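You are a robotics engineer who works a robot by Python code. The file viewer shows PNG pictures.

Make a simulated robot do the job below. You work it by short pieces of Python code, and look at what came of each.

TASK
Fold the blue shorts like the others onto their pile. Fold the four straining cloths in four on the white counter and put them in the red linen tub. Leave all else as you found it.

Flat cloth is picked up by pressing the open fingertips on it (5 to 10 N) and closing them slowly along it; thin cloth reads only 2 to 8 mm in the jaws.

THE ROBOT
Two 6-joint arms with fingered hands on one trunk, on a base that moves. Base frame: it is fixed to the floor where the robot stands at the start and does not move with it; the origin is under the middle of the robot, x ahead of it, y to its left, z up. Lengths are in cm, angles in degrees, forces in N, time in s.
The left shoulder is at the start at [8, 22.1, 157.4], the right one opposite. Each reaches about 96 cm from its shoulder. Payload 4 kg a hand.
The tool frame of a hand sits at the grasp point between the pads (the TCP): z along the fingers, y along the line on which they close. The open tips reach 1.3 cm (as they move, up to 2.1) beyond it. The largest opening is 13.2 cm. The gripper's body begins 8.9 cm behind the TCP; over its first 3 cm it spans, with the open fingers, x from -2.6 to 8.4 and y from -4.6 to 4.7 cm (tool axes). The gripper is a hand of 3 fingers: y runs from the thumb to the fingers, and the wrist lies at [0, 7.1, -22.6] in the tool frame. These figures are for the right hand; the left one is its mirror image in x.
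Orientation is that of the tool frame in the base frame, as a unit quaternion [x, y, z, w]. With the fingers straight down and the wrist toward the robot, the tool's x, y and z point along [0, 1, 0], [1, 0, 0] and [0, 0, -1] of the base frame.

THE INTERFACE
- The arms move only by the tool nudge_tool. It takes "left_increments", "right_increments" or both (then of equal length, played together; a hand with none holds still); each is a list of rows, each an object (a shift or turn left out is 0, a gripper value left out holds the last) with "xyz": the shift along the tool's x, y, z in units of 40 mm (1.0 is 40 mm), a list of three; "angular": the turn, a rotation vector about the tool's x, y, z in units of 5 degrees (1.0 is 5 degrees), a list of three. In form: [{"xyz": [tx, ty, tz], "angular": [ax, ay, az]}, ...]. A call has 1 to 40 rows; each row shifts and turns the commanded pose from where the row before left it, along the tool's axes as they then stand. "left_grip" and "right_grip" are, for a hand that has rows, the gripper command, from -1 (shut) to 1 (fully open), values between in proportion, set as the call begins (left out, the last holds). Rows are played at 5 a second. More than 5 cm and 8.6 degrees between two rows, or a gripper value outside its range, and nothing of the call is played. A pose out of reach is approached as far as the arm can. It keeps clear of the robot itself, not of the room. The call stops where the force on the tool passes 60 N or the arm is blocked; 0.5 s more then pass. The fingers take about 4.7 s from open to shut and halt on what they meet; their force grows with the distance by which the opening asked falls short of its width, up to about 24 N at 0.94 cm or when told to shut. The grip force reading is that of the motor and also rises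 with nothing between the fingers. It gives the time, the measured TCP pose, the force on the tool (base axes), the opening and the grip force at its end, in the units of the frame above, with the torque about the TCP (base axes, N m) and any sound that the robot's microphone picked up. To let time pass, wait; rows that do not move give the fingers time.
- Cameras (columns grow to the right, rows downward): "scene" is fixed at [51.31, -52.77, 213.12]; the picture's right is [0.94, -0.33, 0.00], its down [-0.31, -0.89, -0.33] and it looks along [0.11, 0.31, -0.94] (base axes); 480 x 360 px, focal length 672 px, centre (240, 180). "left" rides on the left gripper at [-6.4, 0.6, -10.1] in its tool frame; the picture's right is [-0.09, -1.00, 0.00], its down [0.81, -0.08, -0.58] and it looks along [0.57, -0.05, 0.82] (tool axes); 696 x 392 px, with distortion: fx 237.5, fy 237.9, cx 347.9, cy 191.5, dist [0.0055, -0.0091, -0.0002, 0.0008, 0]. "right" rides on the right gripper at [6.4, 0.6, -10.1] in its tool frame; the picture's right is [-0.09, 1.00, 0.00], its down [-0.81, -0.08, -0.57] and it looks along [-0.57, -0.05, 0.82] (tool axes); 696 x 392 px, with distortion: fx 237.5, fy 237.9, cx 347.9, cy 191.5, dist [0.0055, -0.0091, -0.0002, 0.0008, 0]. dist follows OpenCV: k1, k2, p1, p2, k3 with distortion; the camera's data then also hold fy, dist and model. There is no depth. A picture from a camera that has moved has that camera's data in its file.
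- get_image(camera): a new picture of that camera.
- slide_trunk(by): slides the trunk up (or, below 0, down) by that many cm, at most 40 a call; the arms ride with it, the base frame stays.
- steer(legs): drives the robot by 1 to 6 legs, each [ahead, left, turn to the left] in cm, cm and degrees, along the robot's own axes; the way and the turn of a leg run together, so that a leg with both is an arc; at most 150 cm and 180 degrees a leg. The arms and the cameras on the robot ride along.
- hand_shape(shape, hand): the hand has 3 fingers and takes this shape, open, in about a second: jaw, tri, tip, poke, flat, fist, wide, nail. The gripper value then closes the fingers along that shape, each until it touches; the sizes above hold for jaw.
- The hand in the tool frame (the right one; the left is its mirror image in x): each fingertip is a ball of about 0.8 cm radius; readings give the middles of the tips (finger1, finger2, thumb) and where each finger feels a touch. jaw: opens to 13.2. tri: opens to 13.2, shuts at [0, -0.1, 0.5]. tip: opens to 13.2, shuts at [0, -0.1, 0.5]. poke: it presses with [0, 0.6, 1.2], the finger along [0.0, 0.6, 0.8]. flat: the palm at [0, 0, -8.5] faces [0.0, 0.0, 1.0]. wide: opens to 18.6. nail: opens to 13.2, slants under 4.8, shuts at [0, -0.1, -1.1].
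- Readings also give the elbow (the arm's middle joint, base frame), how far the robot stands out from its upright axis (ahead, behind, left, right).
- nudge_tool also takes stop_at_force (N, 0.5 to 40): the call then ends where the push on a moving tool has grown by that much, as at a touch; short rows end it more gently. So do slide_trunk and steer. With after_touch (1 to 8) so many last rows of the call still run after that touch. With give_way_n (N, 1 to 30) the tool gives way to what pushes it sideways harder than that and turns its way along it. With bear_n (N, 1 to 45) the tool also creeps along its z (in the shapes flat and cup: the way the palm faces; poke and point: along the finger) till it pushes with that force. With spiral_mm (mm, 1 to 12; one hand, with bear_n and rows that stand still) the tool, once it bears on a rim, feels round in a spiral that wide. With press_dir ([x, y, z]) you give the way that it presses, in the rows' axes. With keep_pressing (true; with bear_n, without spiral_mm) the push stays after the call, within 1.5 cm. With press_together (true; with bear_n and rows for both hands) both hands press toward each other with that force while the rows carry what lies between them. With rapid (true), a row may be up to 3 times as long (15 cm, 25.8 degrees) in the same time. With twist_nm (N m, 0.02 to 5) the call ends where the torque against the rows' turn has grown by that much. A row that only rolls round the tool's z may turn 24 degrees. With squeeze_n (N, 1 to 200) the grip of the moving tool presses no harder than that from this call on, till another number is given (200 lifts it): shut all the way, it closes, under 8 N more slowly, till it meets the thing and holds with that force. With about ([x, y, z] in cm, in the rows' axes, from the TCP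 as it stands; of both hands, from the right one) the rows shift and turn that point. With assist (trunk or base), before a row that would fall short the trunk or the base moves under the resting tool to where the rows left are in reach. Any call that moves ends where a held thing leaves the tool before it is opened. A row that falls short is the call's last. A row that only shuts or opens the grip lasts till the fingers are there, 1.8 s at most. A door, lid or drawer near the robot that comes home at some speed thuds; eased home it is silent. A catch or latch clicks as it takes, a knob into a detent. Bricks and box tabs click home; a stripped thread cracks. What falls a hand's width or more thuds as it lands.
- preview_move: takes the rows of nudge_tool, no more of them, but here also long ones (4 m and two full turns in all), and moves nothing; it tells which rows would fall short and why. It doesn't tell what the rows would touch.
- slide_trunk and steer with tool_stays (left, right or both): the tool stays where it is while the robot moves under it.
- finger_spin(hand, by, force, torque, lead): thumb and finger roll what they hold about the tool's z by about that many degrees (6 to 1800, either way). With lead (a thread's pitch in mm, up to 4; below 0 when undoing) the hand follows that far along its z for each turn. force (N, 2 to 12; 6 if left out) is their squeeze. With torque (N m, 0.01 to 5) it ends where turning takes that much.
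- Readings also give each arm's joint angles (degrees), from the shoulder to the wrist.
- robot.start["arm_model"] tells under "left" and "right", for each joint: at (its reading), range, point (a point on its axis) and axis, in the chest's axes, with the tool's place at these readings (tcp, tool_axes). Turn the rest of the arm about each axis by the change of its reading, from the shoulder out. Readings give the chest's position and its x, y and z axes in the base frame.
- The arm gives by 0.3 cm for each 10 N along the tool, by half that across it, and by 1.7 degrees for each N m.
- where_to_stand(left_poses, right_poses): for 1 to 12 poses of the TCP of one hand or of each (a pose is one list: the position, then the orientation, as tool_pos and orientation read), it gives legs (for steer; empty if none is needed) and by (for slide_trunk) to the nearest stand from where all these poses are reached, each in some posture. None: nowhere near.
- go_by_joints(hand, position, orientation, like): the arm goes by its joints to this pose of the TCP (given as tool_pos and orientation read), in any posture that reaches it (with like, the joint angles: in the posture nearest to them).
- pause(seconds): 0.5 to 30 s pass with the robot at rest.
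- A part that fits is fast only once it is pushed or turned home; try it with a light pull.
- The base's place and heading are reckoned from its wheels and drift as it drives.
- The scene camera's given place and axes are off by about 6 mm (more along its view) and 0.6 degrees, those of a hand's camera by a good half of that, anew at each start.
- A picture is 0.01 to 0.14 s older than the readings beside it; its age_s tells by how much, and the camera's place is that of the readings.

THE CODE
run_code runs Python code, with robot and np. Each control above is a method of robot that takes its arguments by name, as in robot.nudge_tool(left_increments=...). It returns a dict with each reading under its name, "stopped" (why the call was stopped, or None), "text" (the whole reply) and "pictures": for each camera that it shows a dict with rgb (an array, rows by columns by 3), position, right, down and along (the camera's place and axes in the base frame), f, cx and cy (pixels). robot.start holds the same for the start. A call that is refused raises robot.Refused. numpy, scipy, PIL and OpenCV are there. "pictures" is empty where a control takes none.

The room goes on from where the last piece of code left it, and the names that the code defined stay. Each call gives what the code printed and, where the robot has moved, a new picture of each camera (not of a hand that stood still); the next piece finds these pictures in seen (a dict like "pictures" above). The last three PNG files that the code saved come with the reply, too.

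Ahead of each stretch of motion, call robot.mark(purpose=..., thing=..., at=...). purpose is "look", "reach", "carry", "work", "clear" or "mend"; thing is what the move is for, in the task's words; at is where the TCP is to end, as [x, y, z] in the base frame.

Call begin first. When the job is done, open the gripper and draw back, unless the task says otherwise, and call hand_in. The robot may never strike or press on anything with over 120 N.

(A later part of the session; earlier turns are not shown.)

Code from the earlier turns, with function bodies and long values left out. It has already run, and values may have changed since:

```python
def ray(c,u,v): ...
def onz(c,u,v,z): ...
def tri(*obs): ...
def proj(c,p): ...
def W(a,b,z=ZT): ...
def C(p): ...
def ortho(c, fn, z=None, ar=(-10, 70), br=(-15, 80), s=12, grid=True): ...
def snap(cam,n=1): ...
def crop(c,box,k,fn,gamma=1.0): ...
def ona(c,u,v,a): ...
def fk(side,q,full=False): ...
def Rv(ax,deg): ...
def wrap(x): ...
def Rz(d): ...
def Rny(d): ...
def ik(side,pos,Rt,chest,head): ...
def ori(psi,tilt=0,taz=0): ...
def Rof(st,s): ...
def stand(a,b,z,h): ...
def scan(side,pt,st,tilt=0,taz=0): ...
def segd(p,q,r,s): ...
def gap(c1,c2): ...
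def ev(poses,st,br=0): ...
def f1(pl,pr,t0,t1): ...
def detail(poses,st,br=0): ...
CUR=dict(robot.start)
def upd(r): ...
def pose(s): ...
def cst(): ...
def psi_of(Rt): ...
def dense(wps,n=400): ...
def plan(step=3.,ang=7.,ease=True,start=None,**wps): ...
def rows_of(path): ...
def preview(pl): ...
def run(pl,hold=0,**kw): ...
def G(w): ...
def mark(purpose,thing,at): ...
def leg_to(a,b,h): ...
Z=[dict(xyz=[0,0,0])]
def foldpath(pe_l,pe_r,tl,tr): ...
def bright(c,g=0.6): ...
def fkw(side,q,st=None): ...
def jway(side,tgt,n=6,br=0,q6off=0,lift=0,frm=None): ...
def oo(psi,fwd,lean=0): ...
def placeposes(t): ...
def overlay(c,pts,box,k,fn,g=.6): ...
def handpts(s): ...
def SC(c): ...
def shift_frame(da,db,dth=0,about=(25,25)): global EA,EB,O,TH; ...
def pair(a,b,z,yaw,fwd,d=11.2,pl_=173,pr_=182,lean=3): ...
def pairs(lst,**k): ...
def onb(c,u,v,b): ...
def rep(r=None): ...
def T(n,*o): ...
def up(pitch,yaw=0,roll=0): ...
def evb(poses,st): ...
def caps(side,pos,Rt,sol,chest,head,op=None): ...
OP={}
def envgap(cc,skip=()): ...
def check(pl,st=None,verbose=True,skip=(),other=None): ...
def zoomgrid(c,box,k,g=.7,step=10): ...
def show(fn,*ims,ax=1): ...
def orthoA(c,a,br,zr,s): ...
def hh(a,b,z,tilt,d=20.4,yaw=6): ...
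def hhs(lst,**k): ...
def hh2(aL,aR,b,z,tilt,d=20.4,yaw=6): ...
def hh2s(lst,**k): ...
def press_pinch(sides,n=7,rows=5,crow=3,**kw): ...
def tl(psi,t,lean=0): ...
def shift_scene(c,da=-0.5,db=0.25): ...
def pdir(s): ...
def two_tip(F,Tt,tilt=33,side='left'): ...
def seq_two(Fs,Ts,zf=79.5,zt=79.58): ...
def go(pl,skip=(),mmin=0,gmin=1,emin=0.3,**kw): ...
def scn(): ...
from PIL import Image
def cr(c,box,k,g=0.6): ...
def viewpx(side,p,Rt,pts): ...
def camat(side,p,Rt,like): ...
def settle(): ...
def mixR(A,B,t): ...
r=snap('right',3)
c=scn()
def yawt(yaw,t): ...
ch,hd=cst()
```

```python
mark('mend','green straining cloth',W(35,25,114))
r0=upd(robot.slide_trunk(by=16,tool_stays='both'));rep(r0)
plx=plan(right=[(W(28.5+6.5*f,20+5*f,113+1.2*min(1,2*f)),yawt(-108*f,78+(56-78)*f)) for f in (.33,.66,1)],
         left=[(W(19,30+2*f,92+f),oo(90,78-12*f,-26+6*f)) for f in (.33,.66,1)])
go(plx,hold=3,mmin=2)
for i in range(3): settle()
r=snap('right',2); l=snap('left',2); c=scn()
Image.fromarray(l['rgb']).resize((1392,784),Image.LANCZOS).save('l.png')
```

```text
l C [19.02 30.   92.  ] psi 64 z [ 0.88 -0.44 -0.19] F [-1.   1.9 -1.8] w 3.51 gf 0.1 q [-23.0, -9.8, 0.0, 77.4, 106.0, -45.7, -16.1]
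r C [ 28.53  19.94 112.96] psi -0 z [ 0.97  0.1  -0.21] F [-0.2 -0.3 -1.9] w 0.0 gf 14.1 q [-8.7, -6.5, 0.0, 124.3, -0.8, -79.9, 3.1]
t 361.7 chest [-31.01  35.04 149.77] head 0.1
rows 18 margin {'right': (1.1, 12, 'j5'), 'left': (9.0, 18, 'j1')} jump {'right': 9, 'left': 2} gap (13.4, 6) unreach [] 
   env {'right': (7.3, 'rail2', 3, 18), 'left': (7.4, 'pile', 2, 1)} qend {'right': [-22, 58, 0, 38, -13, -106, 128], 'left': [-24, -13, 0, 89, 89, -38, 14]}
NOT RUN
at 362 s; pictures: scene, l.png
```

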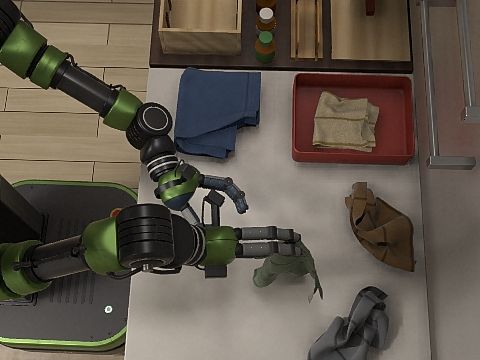

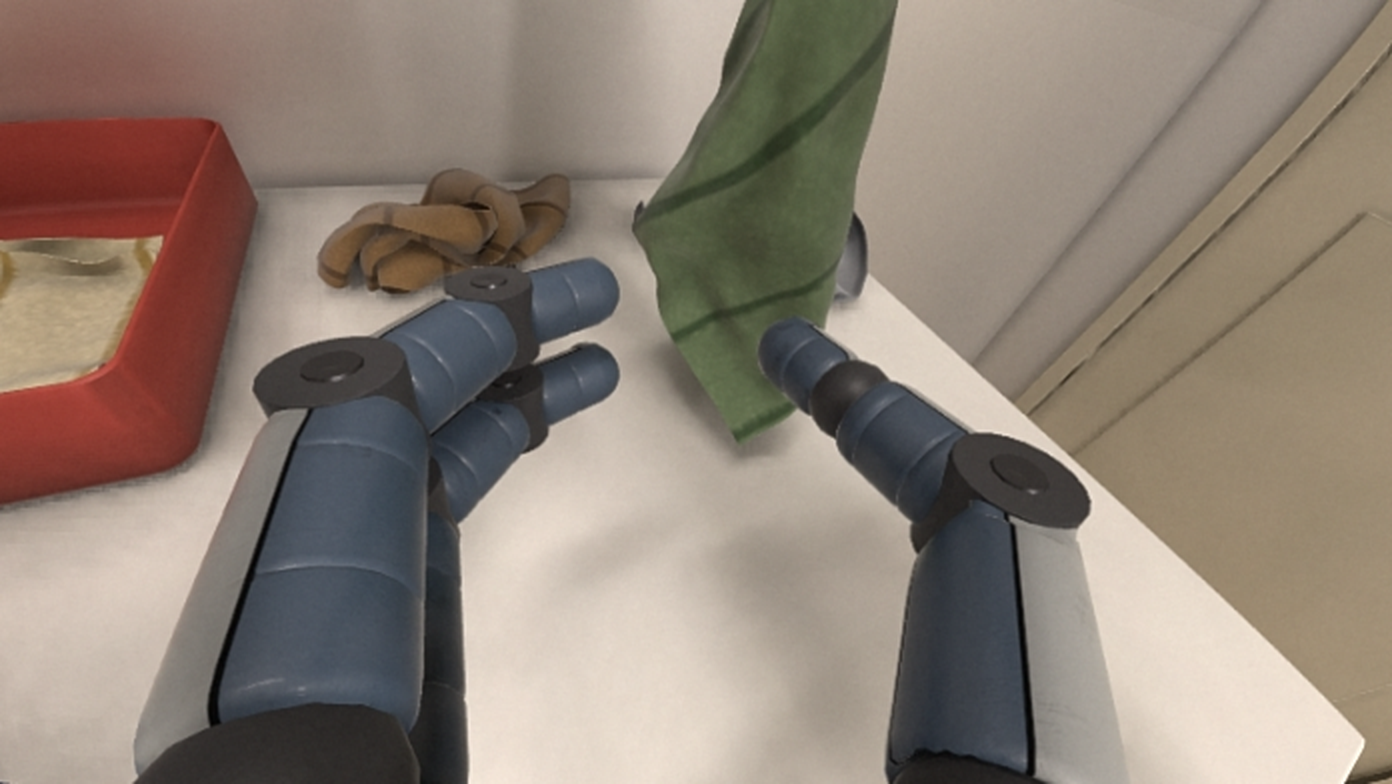

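```python
plx=plan(right=[(W(a_,20+5*f,113+1.0*min(1,2*f)),yawt(-108*f,t_)) for f,a_,t_ in ((.33,33.5,76),(.66,36.5,68),(1,35.3,56))],
         left=[(W(19,30+2*f,92+f),oo(90,78-12*f,-26+6*f)) for f in (.33,.66,1)])
go(plx,hold=3,mmin=2)
for i in range(3): settle()
r=snap('right',2); l=snap('left',2); c=scn()
Image.fromarray(l['rgb']).resize((1392,784),Image.LANCZOS).save('l.png')
```

```text
rows 18 margin {'right': (7.0, 13, 'j5'), 'left': (9.0, 18, 'j1')} jump {'right': 9, 'left': 2} gap (13.6, 5) unreach [] 
   env {'right': (7.0, 'rail2', 3, 17), 'left': (7.4, 'pile', 2, 1)} qend {'right': [-22, 59, 0, 36, -12, -104, 128], 'left': [-24, -13, 0, 89, 89, -38, 14]}
l C [18.98 32.01 92.99] psi 72 z [ 0.86 -0.34 -0.38] F [-1.2  1.4 -1.3] w 3.51 gf 0.0 q [-23.4, -13.9, 0.0, 90.4, 88.2, -37.7, 14.2]
r C [ 35.27  25.06 114.08] psi -108 z [-0.26 -0.79 -0.56] F [-1.4 -2.6  1.3] w 0.0 gf 14.6 q [-22.7, 57.0, 0.0, 39.7, -12.7, -106.6, 128.2]
t 366.9 chest [-30.83  35.15 149.77] head 0.1
at 367 s; pictures: scene, right, left, l.png
```

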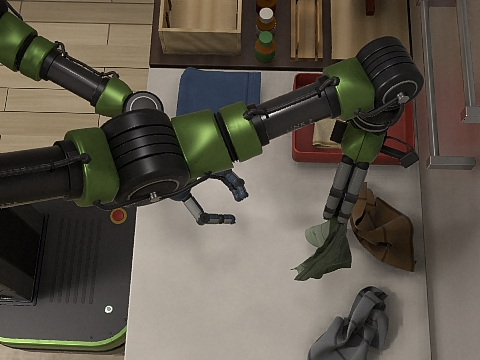

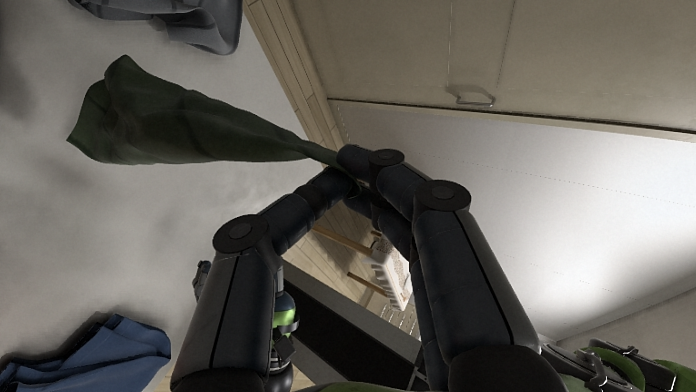

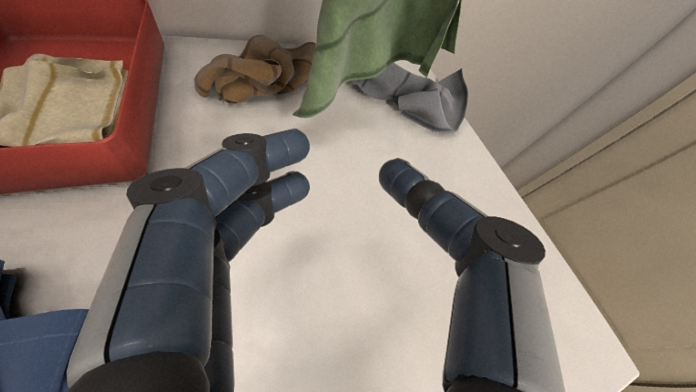

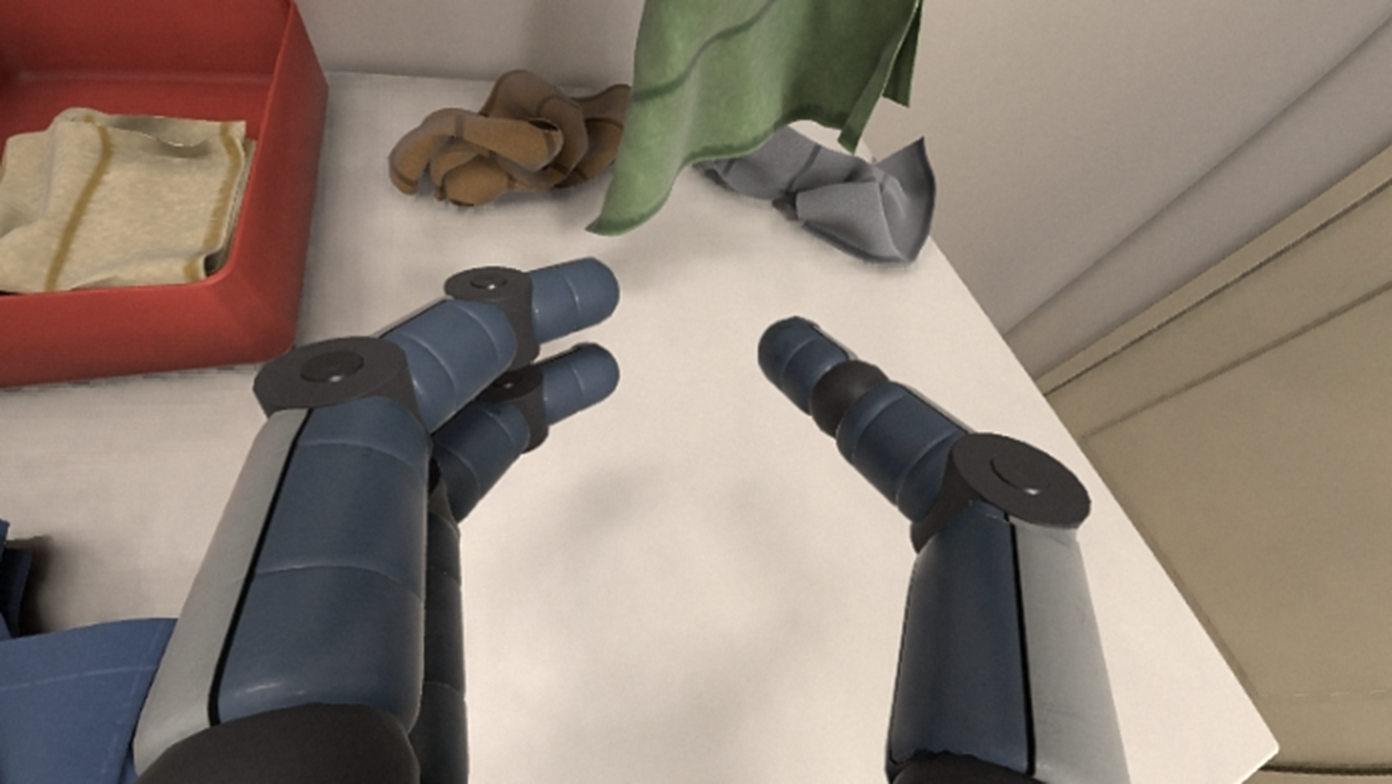

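```python
r=snap('right',3); l=snap('left',3); c=scn()
cr(l,(380,0,490,100),10).save('l.png')
cr(c,(280,215,370,295),12).save('s.png')
```

```text
at 367 s; pictures: l.png, s.png
```

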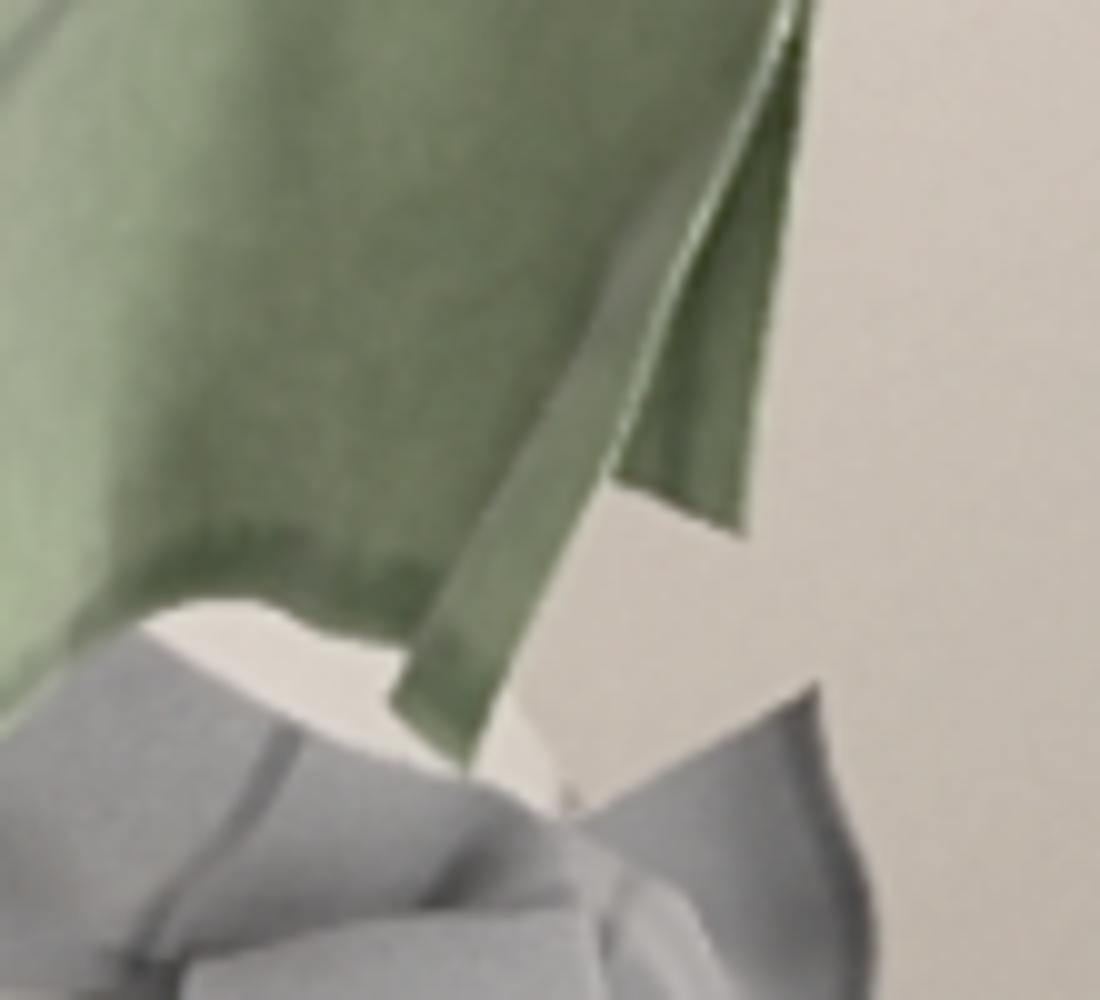

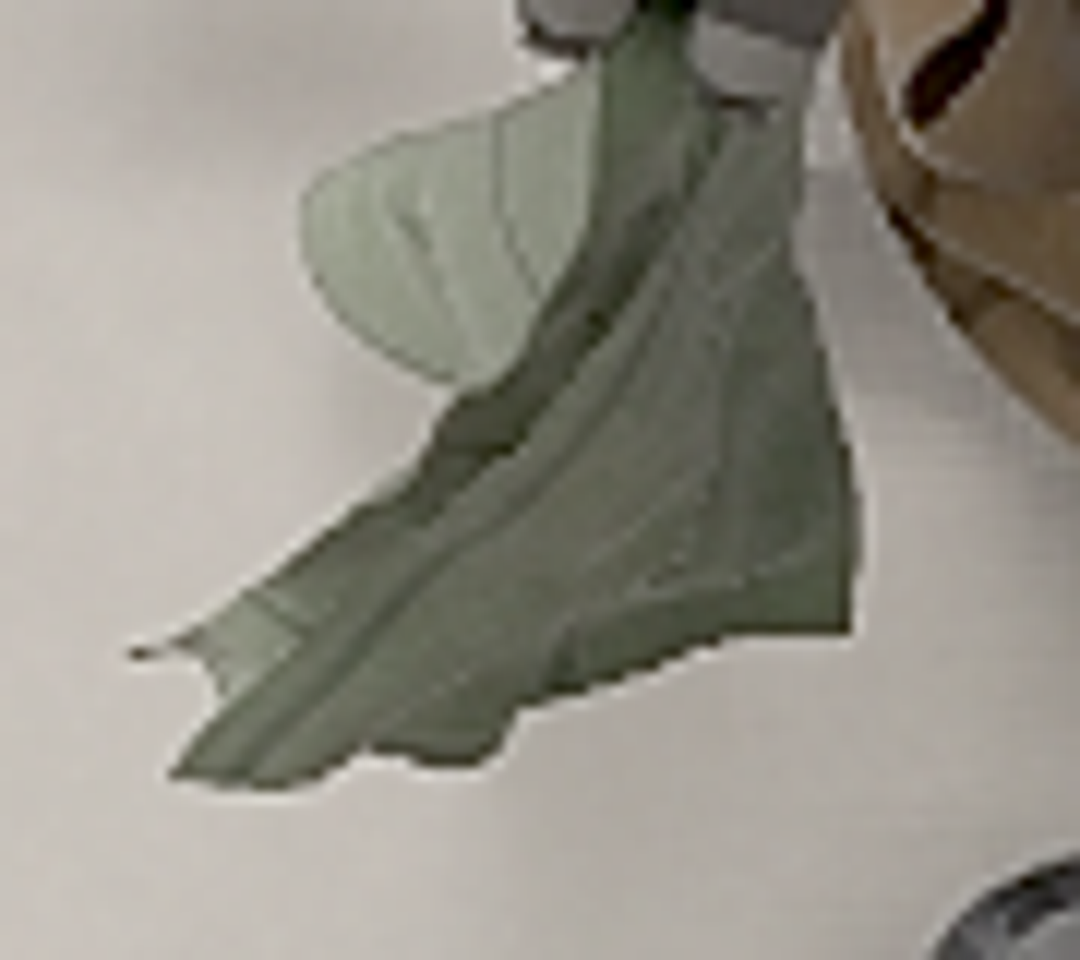

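```python
T('other',(l,426.3,76.7),(c,290.2,269))
T('C',(l,454,53.3),(c,293.6,279.1))
T('C2',(l,441,47.5),(c,305,280))
OP['left']=2.4
for t,y in [(78,-10),(70,-10),(60,-10),(78,0),(70,0)]:
    Rl_=oo(90,t,y);tg=W(30.1,17.5,92.7)
    plx=plan(left=[(W(23,23,93.2),mixR(pose('left')[1],Rl_,.6)),(tg-3.5*Rl_[:,2],Rl_),(tg,Rl_)])
    print(t,y);check(plx)
```

```text
other [29.61 20.95 91.69] [0.18, 0.18]
C [30.15 18.79 93.58] [0.27, 0.27]
C2 [32.18 18.74 92.98] [0.19, 0.19]
78 -10
rows 8 margin {'left': (10.2, 1, 'j1')} jump {'left': 22} gap (15.8, 8) unreach [] 
   env {'left': (8.7, 'grey2', 9, 8)} qend {'left': [-42, 17, 0, 48, 151, -20, -55]}
70 -10
rows 8 margin {'left': (10.2, 1, 'j1')} jump {'left': 13} gap (14.1, 8) unreach [] 
   env {'left': (8.7, 'grey2', 9, 8)} qend {'left': [-41, 15, 0, 56, 119, -13, -17]}
60 -10
rows 8 margin {'left': (10.2, 1, 'j1')} jump {'left': 12} gap (12.1, 8) unreach [] 
   env {'left': (8.7, 'grey2', 9, 8)} qend {'left': [-40, 15, 0, 62, 66, -15, 44]}
78 0
rows 9 margin {'left': (5.7, 5, 'j4')} jump {'left': 139} gap (16.5, 9) unreach [] 
   env {'left': (8.5, 'grey2', 9, 9)} qend {'left': [-46, 20, 0, 44, 18, 18, 82]}
70 0
rows 9 margin {'left': (9.9, 1, 'j1')} jump {'left': 69} gap (14.8, 9) unreach [] 
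   env {'left': (8.5, 'grey2', 9, 9)} qend {'left': [-46, 18, 0, 53, 40, 5, 64]}
at 367 s; pictures: none, as the robot has not moved
```

```python
Rl_=oo(90,57,-11);tg=W(30.8,18.5,94.8)
plx=plan(left=[(W(23,23.5,95.2),mixR(pose('left')[1],Rl_,.6)),(tg-3.2*Rl_[:,2],Rl_)])
mark('mend','green straining cloth',tg)
go(plx,left_grip=G(2.0),mmin=3)
l2=snap('left',3)
cr(l2,(250,20,470,240),5).save('l.png')
for k,p in {'C':W(30.15,18.8,93.6),'O':W(29.6,20.95,91.7),'f1':tg+Rl_@np.array([-1.2,1.85,.5]),'f2':tg+Rl_@np.array([1.2,1.85,.5]),'th':tg+Rl_@np.array([0,-1.85,.5])}.items(): print(k,C(p),(proj(l2,p)-[250,20])*5)
```

```text
rows 7 margin {'left': (10.0, 1, 'j1')} jump {'left': 13} gap (10.0, 7) unreach [] 
   env {'left': (12.2, 'pile', 4, 1)} qend {'left': [-39, 9, 0, 78, 44, -24, 69]}
l C [28.22 19.1  96.46] psi 81 z [ 0.82 -0.19 -0.53] F [-1.4  2.1 -1. ] w 2.03 gf 0.1 q [-38.5, 7.9, 0.0, 79.7, 41.7, -24.2, 71.3]
r C [ 35.29  24.96 114.06] psi -108 z [-0.26 -0.79 -0.56] F [-1.4 -2.6  1.3] w 0.0 gf 13.6 q [-22.7, 56.7, 0.0, 40.3, -12.7, -106.9, 128.1]
t 368.8 chest [-30.72  35.04 149.77] head 0.1
C [30.15 18.8  93.6 ] [[461.17 760.89]]
O [29.6  20.95 91.7 ] [[291.36 860.31]]
f1 [32.16 20.22 95.35] [[350.49 546.39]]
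f2 [30.85 20.22 93.33] [[346.21 723.45]]
th [30.92 16.59 94.72] [[640.55 663.85]]
at 369 s; pictures: scene, left, l.png
```

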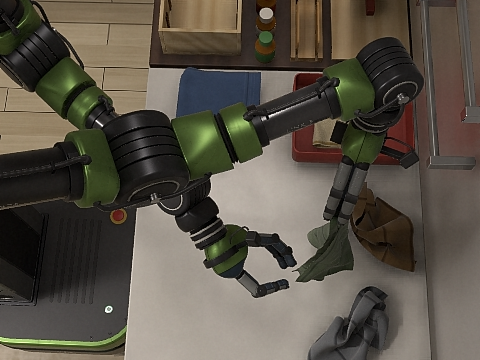

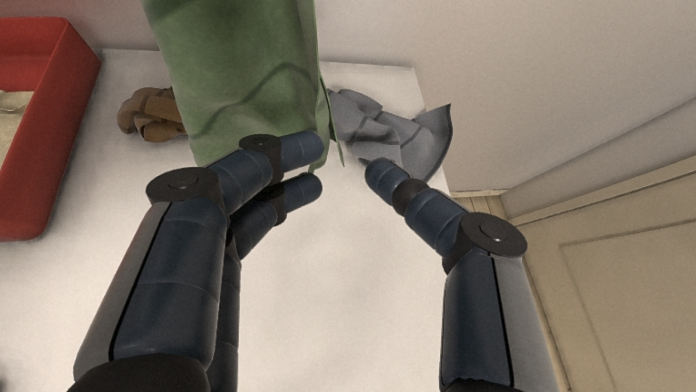

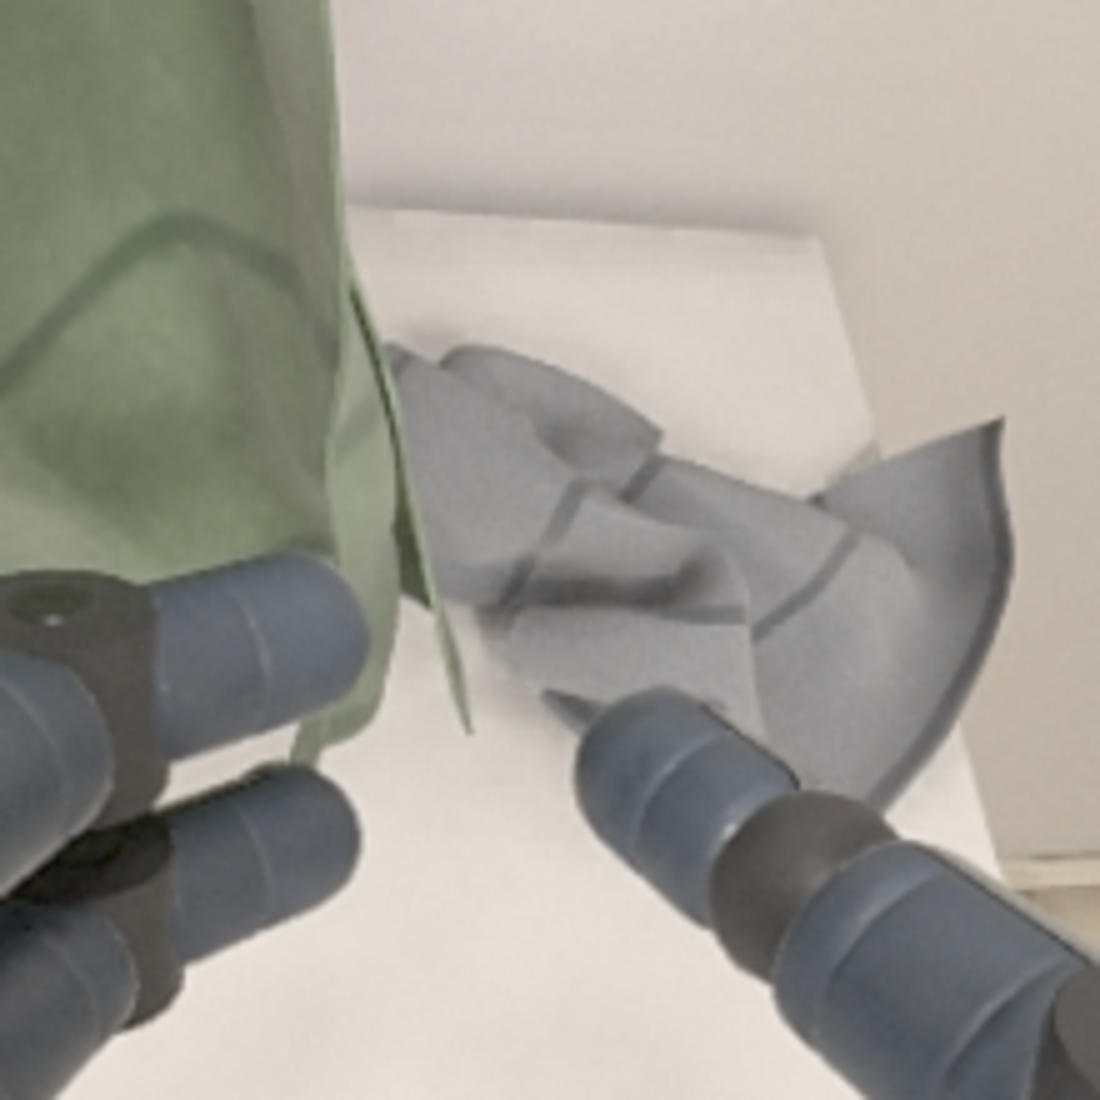

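```python
def edge3d(c1,pts,c2,poly):
    poly=np.array(poly,float);tt=np.linspace(0,len(poly)-1,200)
    P=np.c_[np.interp(tt,range(len(poly)),poly[:,0]),np.interp(tt,range(len(poly)),poly[:,1])]
    out=[]
    for p in pts:
        best=min(((tri((c1,*p),(c2,*q))) for q in P),key=lambda x:x[1][0]);out.append((C(best[0]),best[1][0]))
    return out
T('C',(l,454,53.3),(l2,344,166.5))
for x in edge3d(l,[(454.2,48),(455,40),(457,28),(459,15),(461,2)],l2,[(344.2,167),(341,150),(336,135),(332,115),(327,92),(320,73)]): print('C',x)
for x in edge3d(l,[(426.5,76),(432,65),(441,47),(447,28),(453,14),(459,2)],l2,[(308,174),(311,160),(317,131),(315.5,115),(318,90),(318.5,70),(316,20)]): print('O',x)
```

```text
C [30.66 18.62 93.45] [0.02, 0.02]
C (array([30.93, 18.7 , 93.78]), 0.0)
C (array([31.19, 18.86, 94.31]), 0.0)
C (array([31.39, 19.16, 95.15]), 0.0)
C (array([31.64, 19.44, 95.99]), 0.0)
C (array([31.9 , 19.66, 96.76]), 0.0)
O (array([30.74, 20.67, 91.46]), 0.4)
O (array([30.36, 20.83, 92.61]), 0.2)
O (array([30.02, 20.96, 94.21]), 0.0)
O (array([30.72, 20.73, 95.33]), 0.01)
O (array([31.  , 20.6 , 96.22]), 0.01)
O (array([31.07, 20.58, 97.  ]), 0.0)
at 369 s; pictures: none, as the robot has not moved
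```

```python
tg=W(31.15,18.05,94.65)
plx=plan(step=1.2,left=[(tg-2.2*Rl_[:,2],Rl_),(tg,Rl_)])
go(plx)
l2=snap('left',2)
cr(l2,(250,20,470,240),5).save('l.png')
```

```text
rows 5 margin {'left': (31.5, 1, 'j1')} jump {'left': 3} gap (9.2, 5) unreach [] 
   env {'left': (10.3, 'grey2', 9, 5)} qend {'left': [-37, 14, 0, 68, 55, -22, 57]}
l C [31.15 18.11 94.72] psi 81 z [ 0.82 -0.19 -0.53] F [-1.6  1.8 -0.8] w 2.03 gf 0.1 q [-37.1, 13.4, 0.0, 69.4, 53.5, -21.9, 58.9]
r C [ 35.26  24.98 114.08] psi -108 z [-0.26 -0.79 -0.56] F [-1.1 -2.7  1.6] w 0.0 gf 14.0 q [-22.7, 56.7, 0.0, 40.3, -12.7, -106.9, 128.1]
t 370.4 chest [-30.74  35.08 149.77] head 0.1
at 371 s; pictures: scene, left, l.png
```

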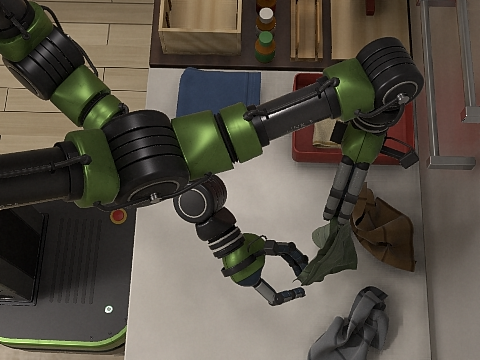

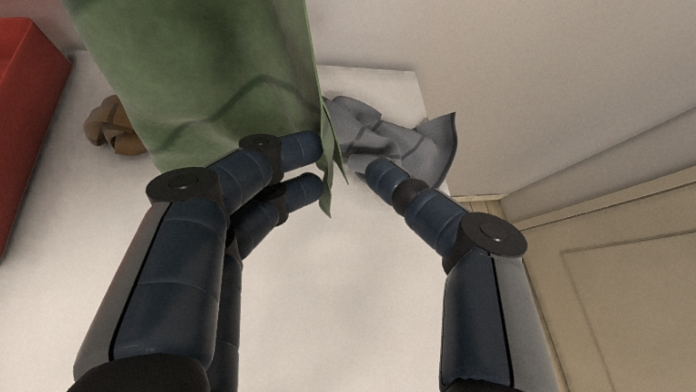

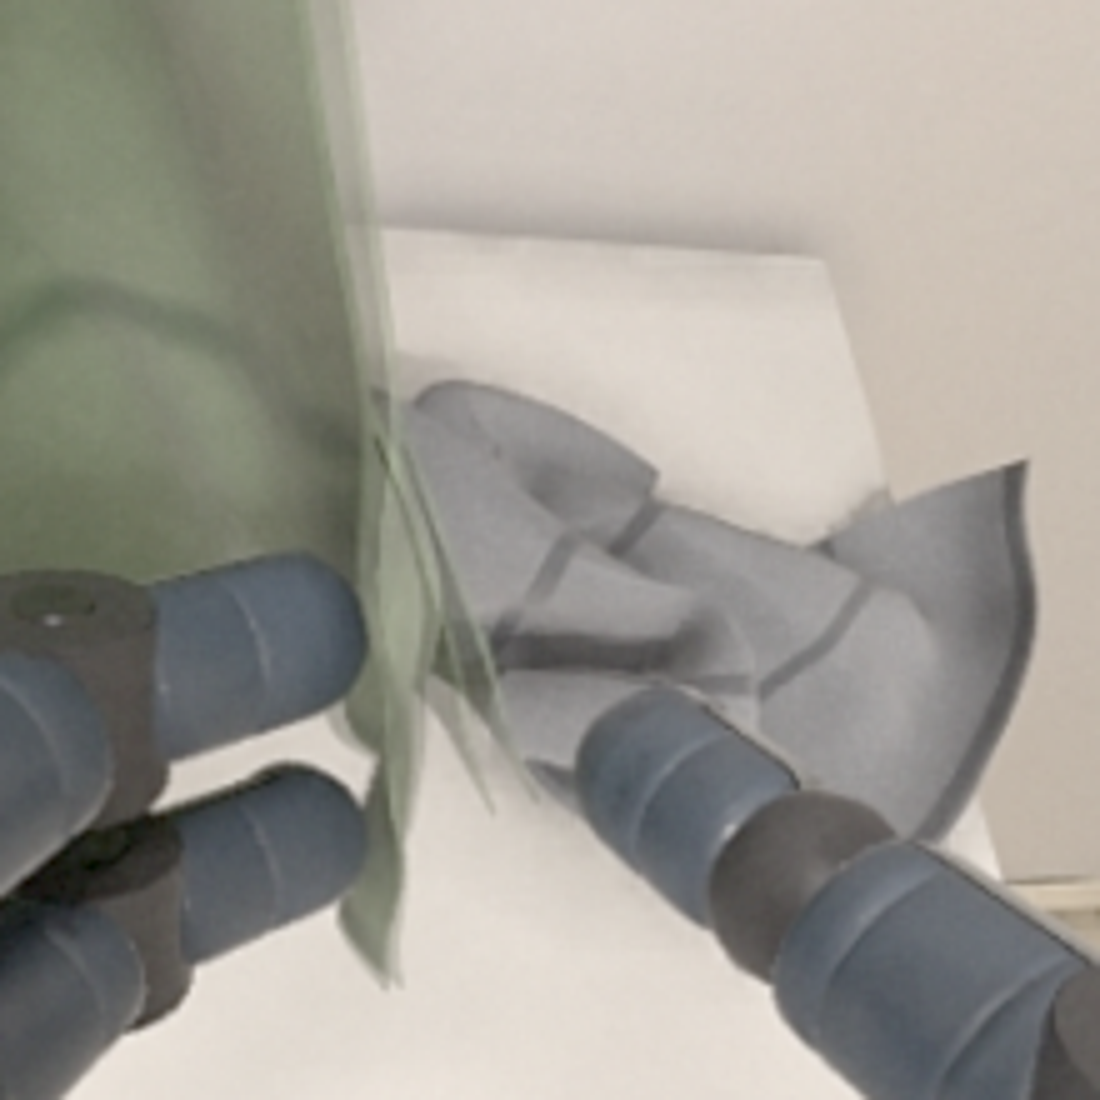

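```python
settle()
l2=snap('left',3);c=scn();r=snap('right',3)
cr(l2,(270,90,420,240),7).save('l.png')
cr(c,(260,235,350,310),12).save('s.png')
```

```text
at 373 s; pictures: l.png, s.png
```

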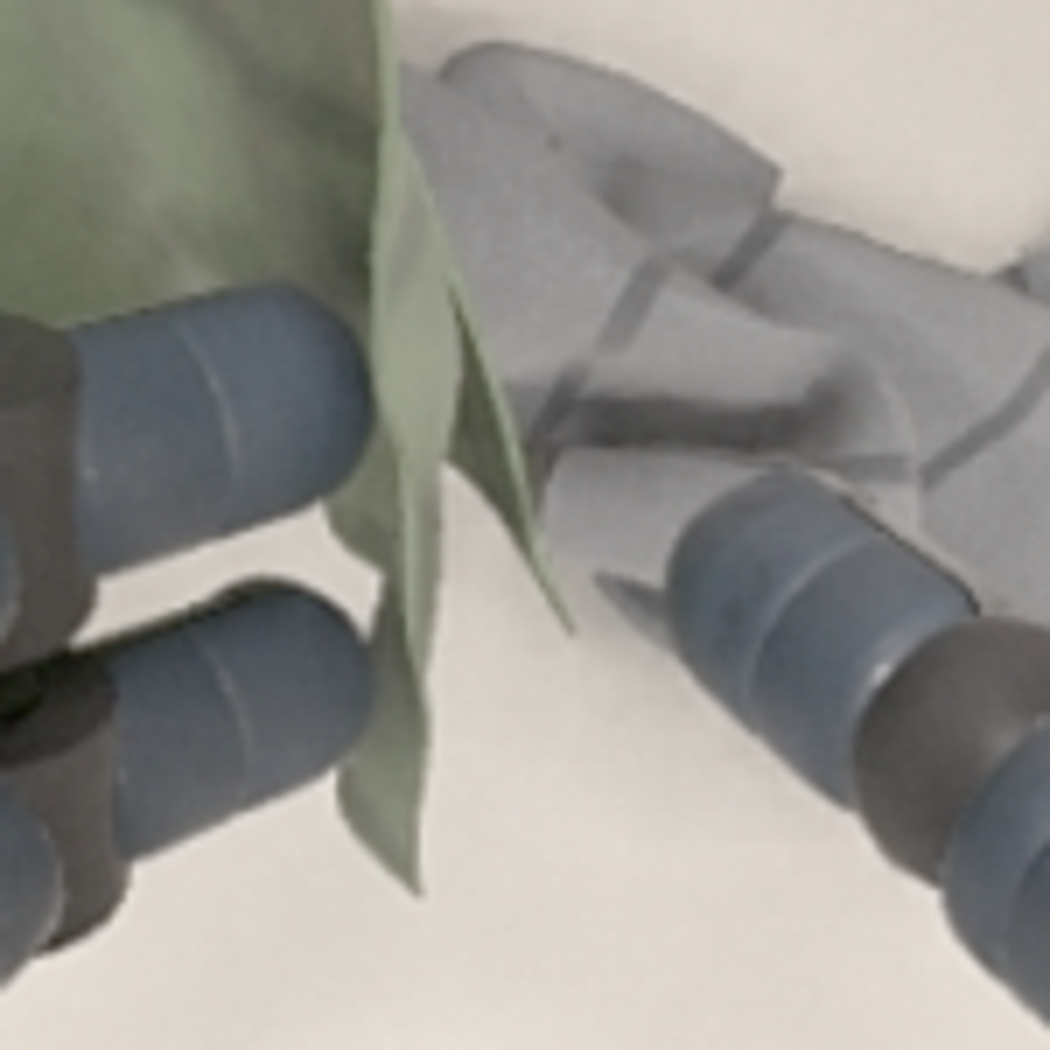

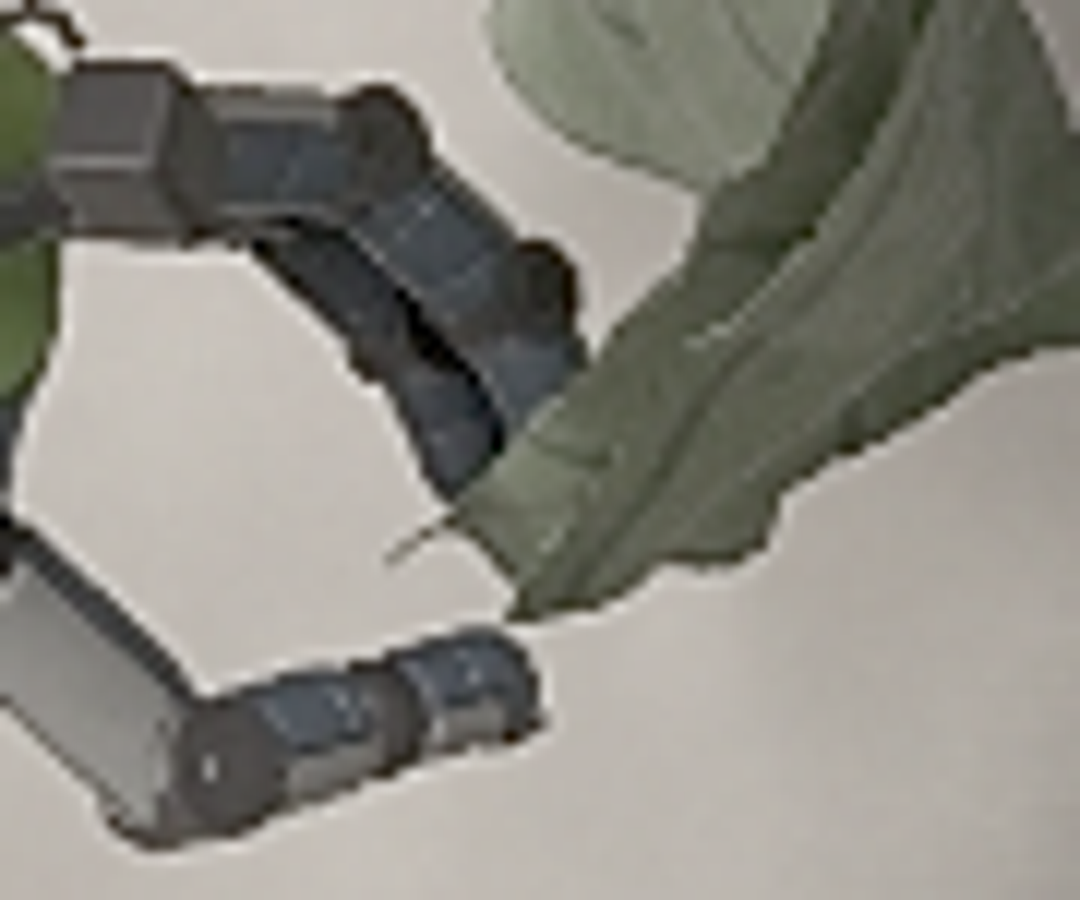

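```python
Ot=T('O',(l2,270+421/7-.5,90+895/7-.5),(c,260+387/12-.5,235+560/12-.5))
Ct=T('C',(l2,270+575/7-.5,90+635/7-.5),(c,260+510/12-.5,235+620/12-.5))
P,Rn=pose('left')
th=P+Rn@np.array([0,-1.85,.5]);print('thumb',C(th),(proj(c,th)-[260,235]+.5)*12)
```

```text
O [29.95 18.69 91.83] [0.25, 0.25]
C [31.61 17.51 93.53] [0.21, 0.21]
thumb [31.27 16.19 94.66] [[506.08 686.04]]
at 373 s; pictures: none, as the robot has not moved
```

```python
tg=W(31.0,18.3,92.3)
plx=plan(step=1.2,left=[(tg,Rl_)])
go(plx)
r0=upd(robot.nudge_tool(left_increments=Z*2,left_grip=-1,squeeze_n=14));rep(r0)
OP['left']=0.3
l2=snap('left',2)
cr(l2,(270,90,420,240),7).save('l.png')
```

```text
rows 4 margin {'left': (36.4, 1, 'j1')} jump {'left': 3} gap (9.1, 0) unreach [] 
   env {'left': (8.2, 'grey2', 9, 4)} qend {'left': [-37, 15, 0, 62, 65, -20, 46]}
l C [31.05 18.25 92.3 ] psi 81 z [ 0.82 -0.19 -0.54] F [-1.5  1.9 -0.4] w 2.03 gf 0.0 q [-37.1, 14.4, 0.0, 64.0, 62.2, -19.6, 49.3]
r C [ 35.26  24.98 114.08] psi -108 z [-0.26 -0.79 -0.56] F [-1.2 -2.7  1.3] w 0.0 gf 13.2 q [-22.7, 56.7, 0.0, 40.3, -12.7, -106.9, 128.1]
t 374.8 chest [-30.74  35.08 149.77] head 0.1
l C [31.06 18.23 92.3 ] psi 81 z [ 0.82 -0.19 -0.54] F [-1.6  2.1 -0.1] w 0.0 gf 14.1 q [-37.1, 14.5, 0.0, 63.9, 62.2, -19.6, 49.3]
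r C [ 35.26  24.97 114.06] psi -108 z [-0.26 -0.79 -0.56] F [-1.2 -2.7  1.3] w 0.0 gf 13.9 q [-22.7, 56.7, 0.0, 40.3, -12.7, -106.9, 128.1]
t 376.9 chest [-30.74  35.07 149.77] head 0.1
at 377 s; pictures: scene, left, l.png
```

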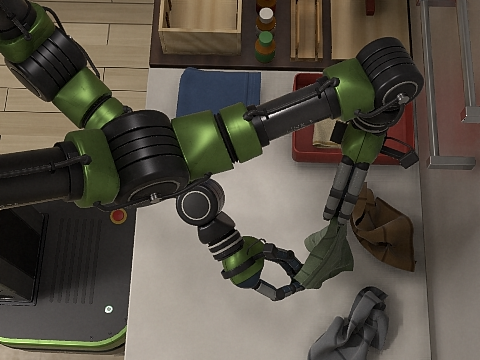

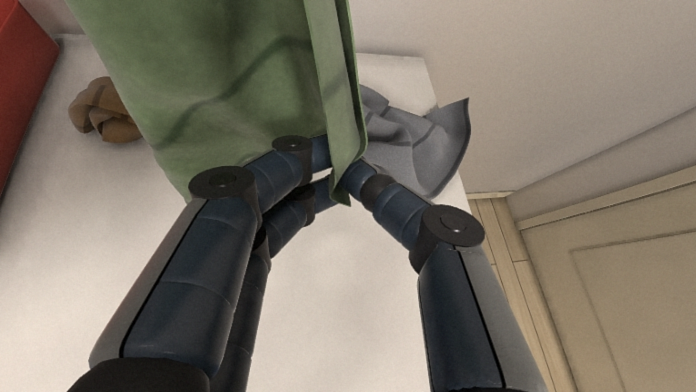

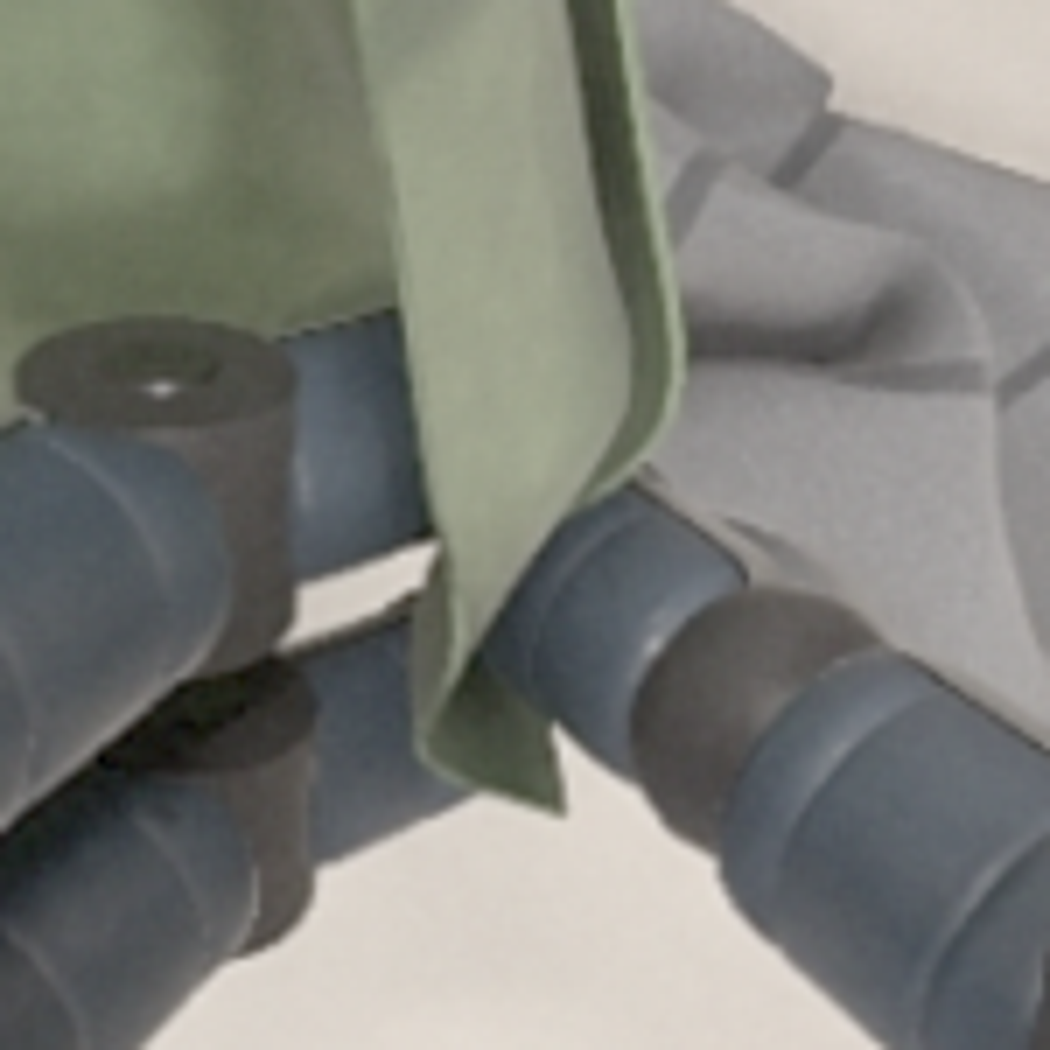

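```python
settle()
l2=snap('left',4);c=scn();r=snap('right',3)
cr(l2,(315,130,385,215),13,g=.5).save('l.png')
cr(c,(270,255,330,310),18).save('s.png')
cr(r,(40,30,260,260),5).save('r.png')
print(CUR['left_fingertips'],[k for k in CUR if 'touch' in k or 'feel' in k])
```

```text
[[-1.2, 0.58, 0.65], [1.24, 0.37, 0.58], [0.01, -0.46, 0.47]] ['right_touch', 'left_touch']
at 377 s; pictures: l.png, s.png, r.png
```

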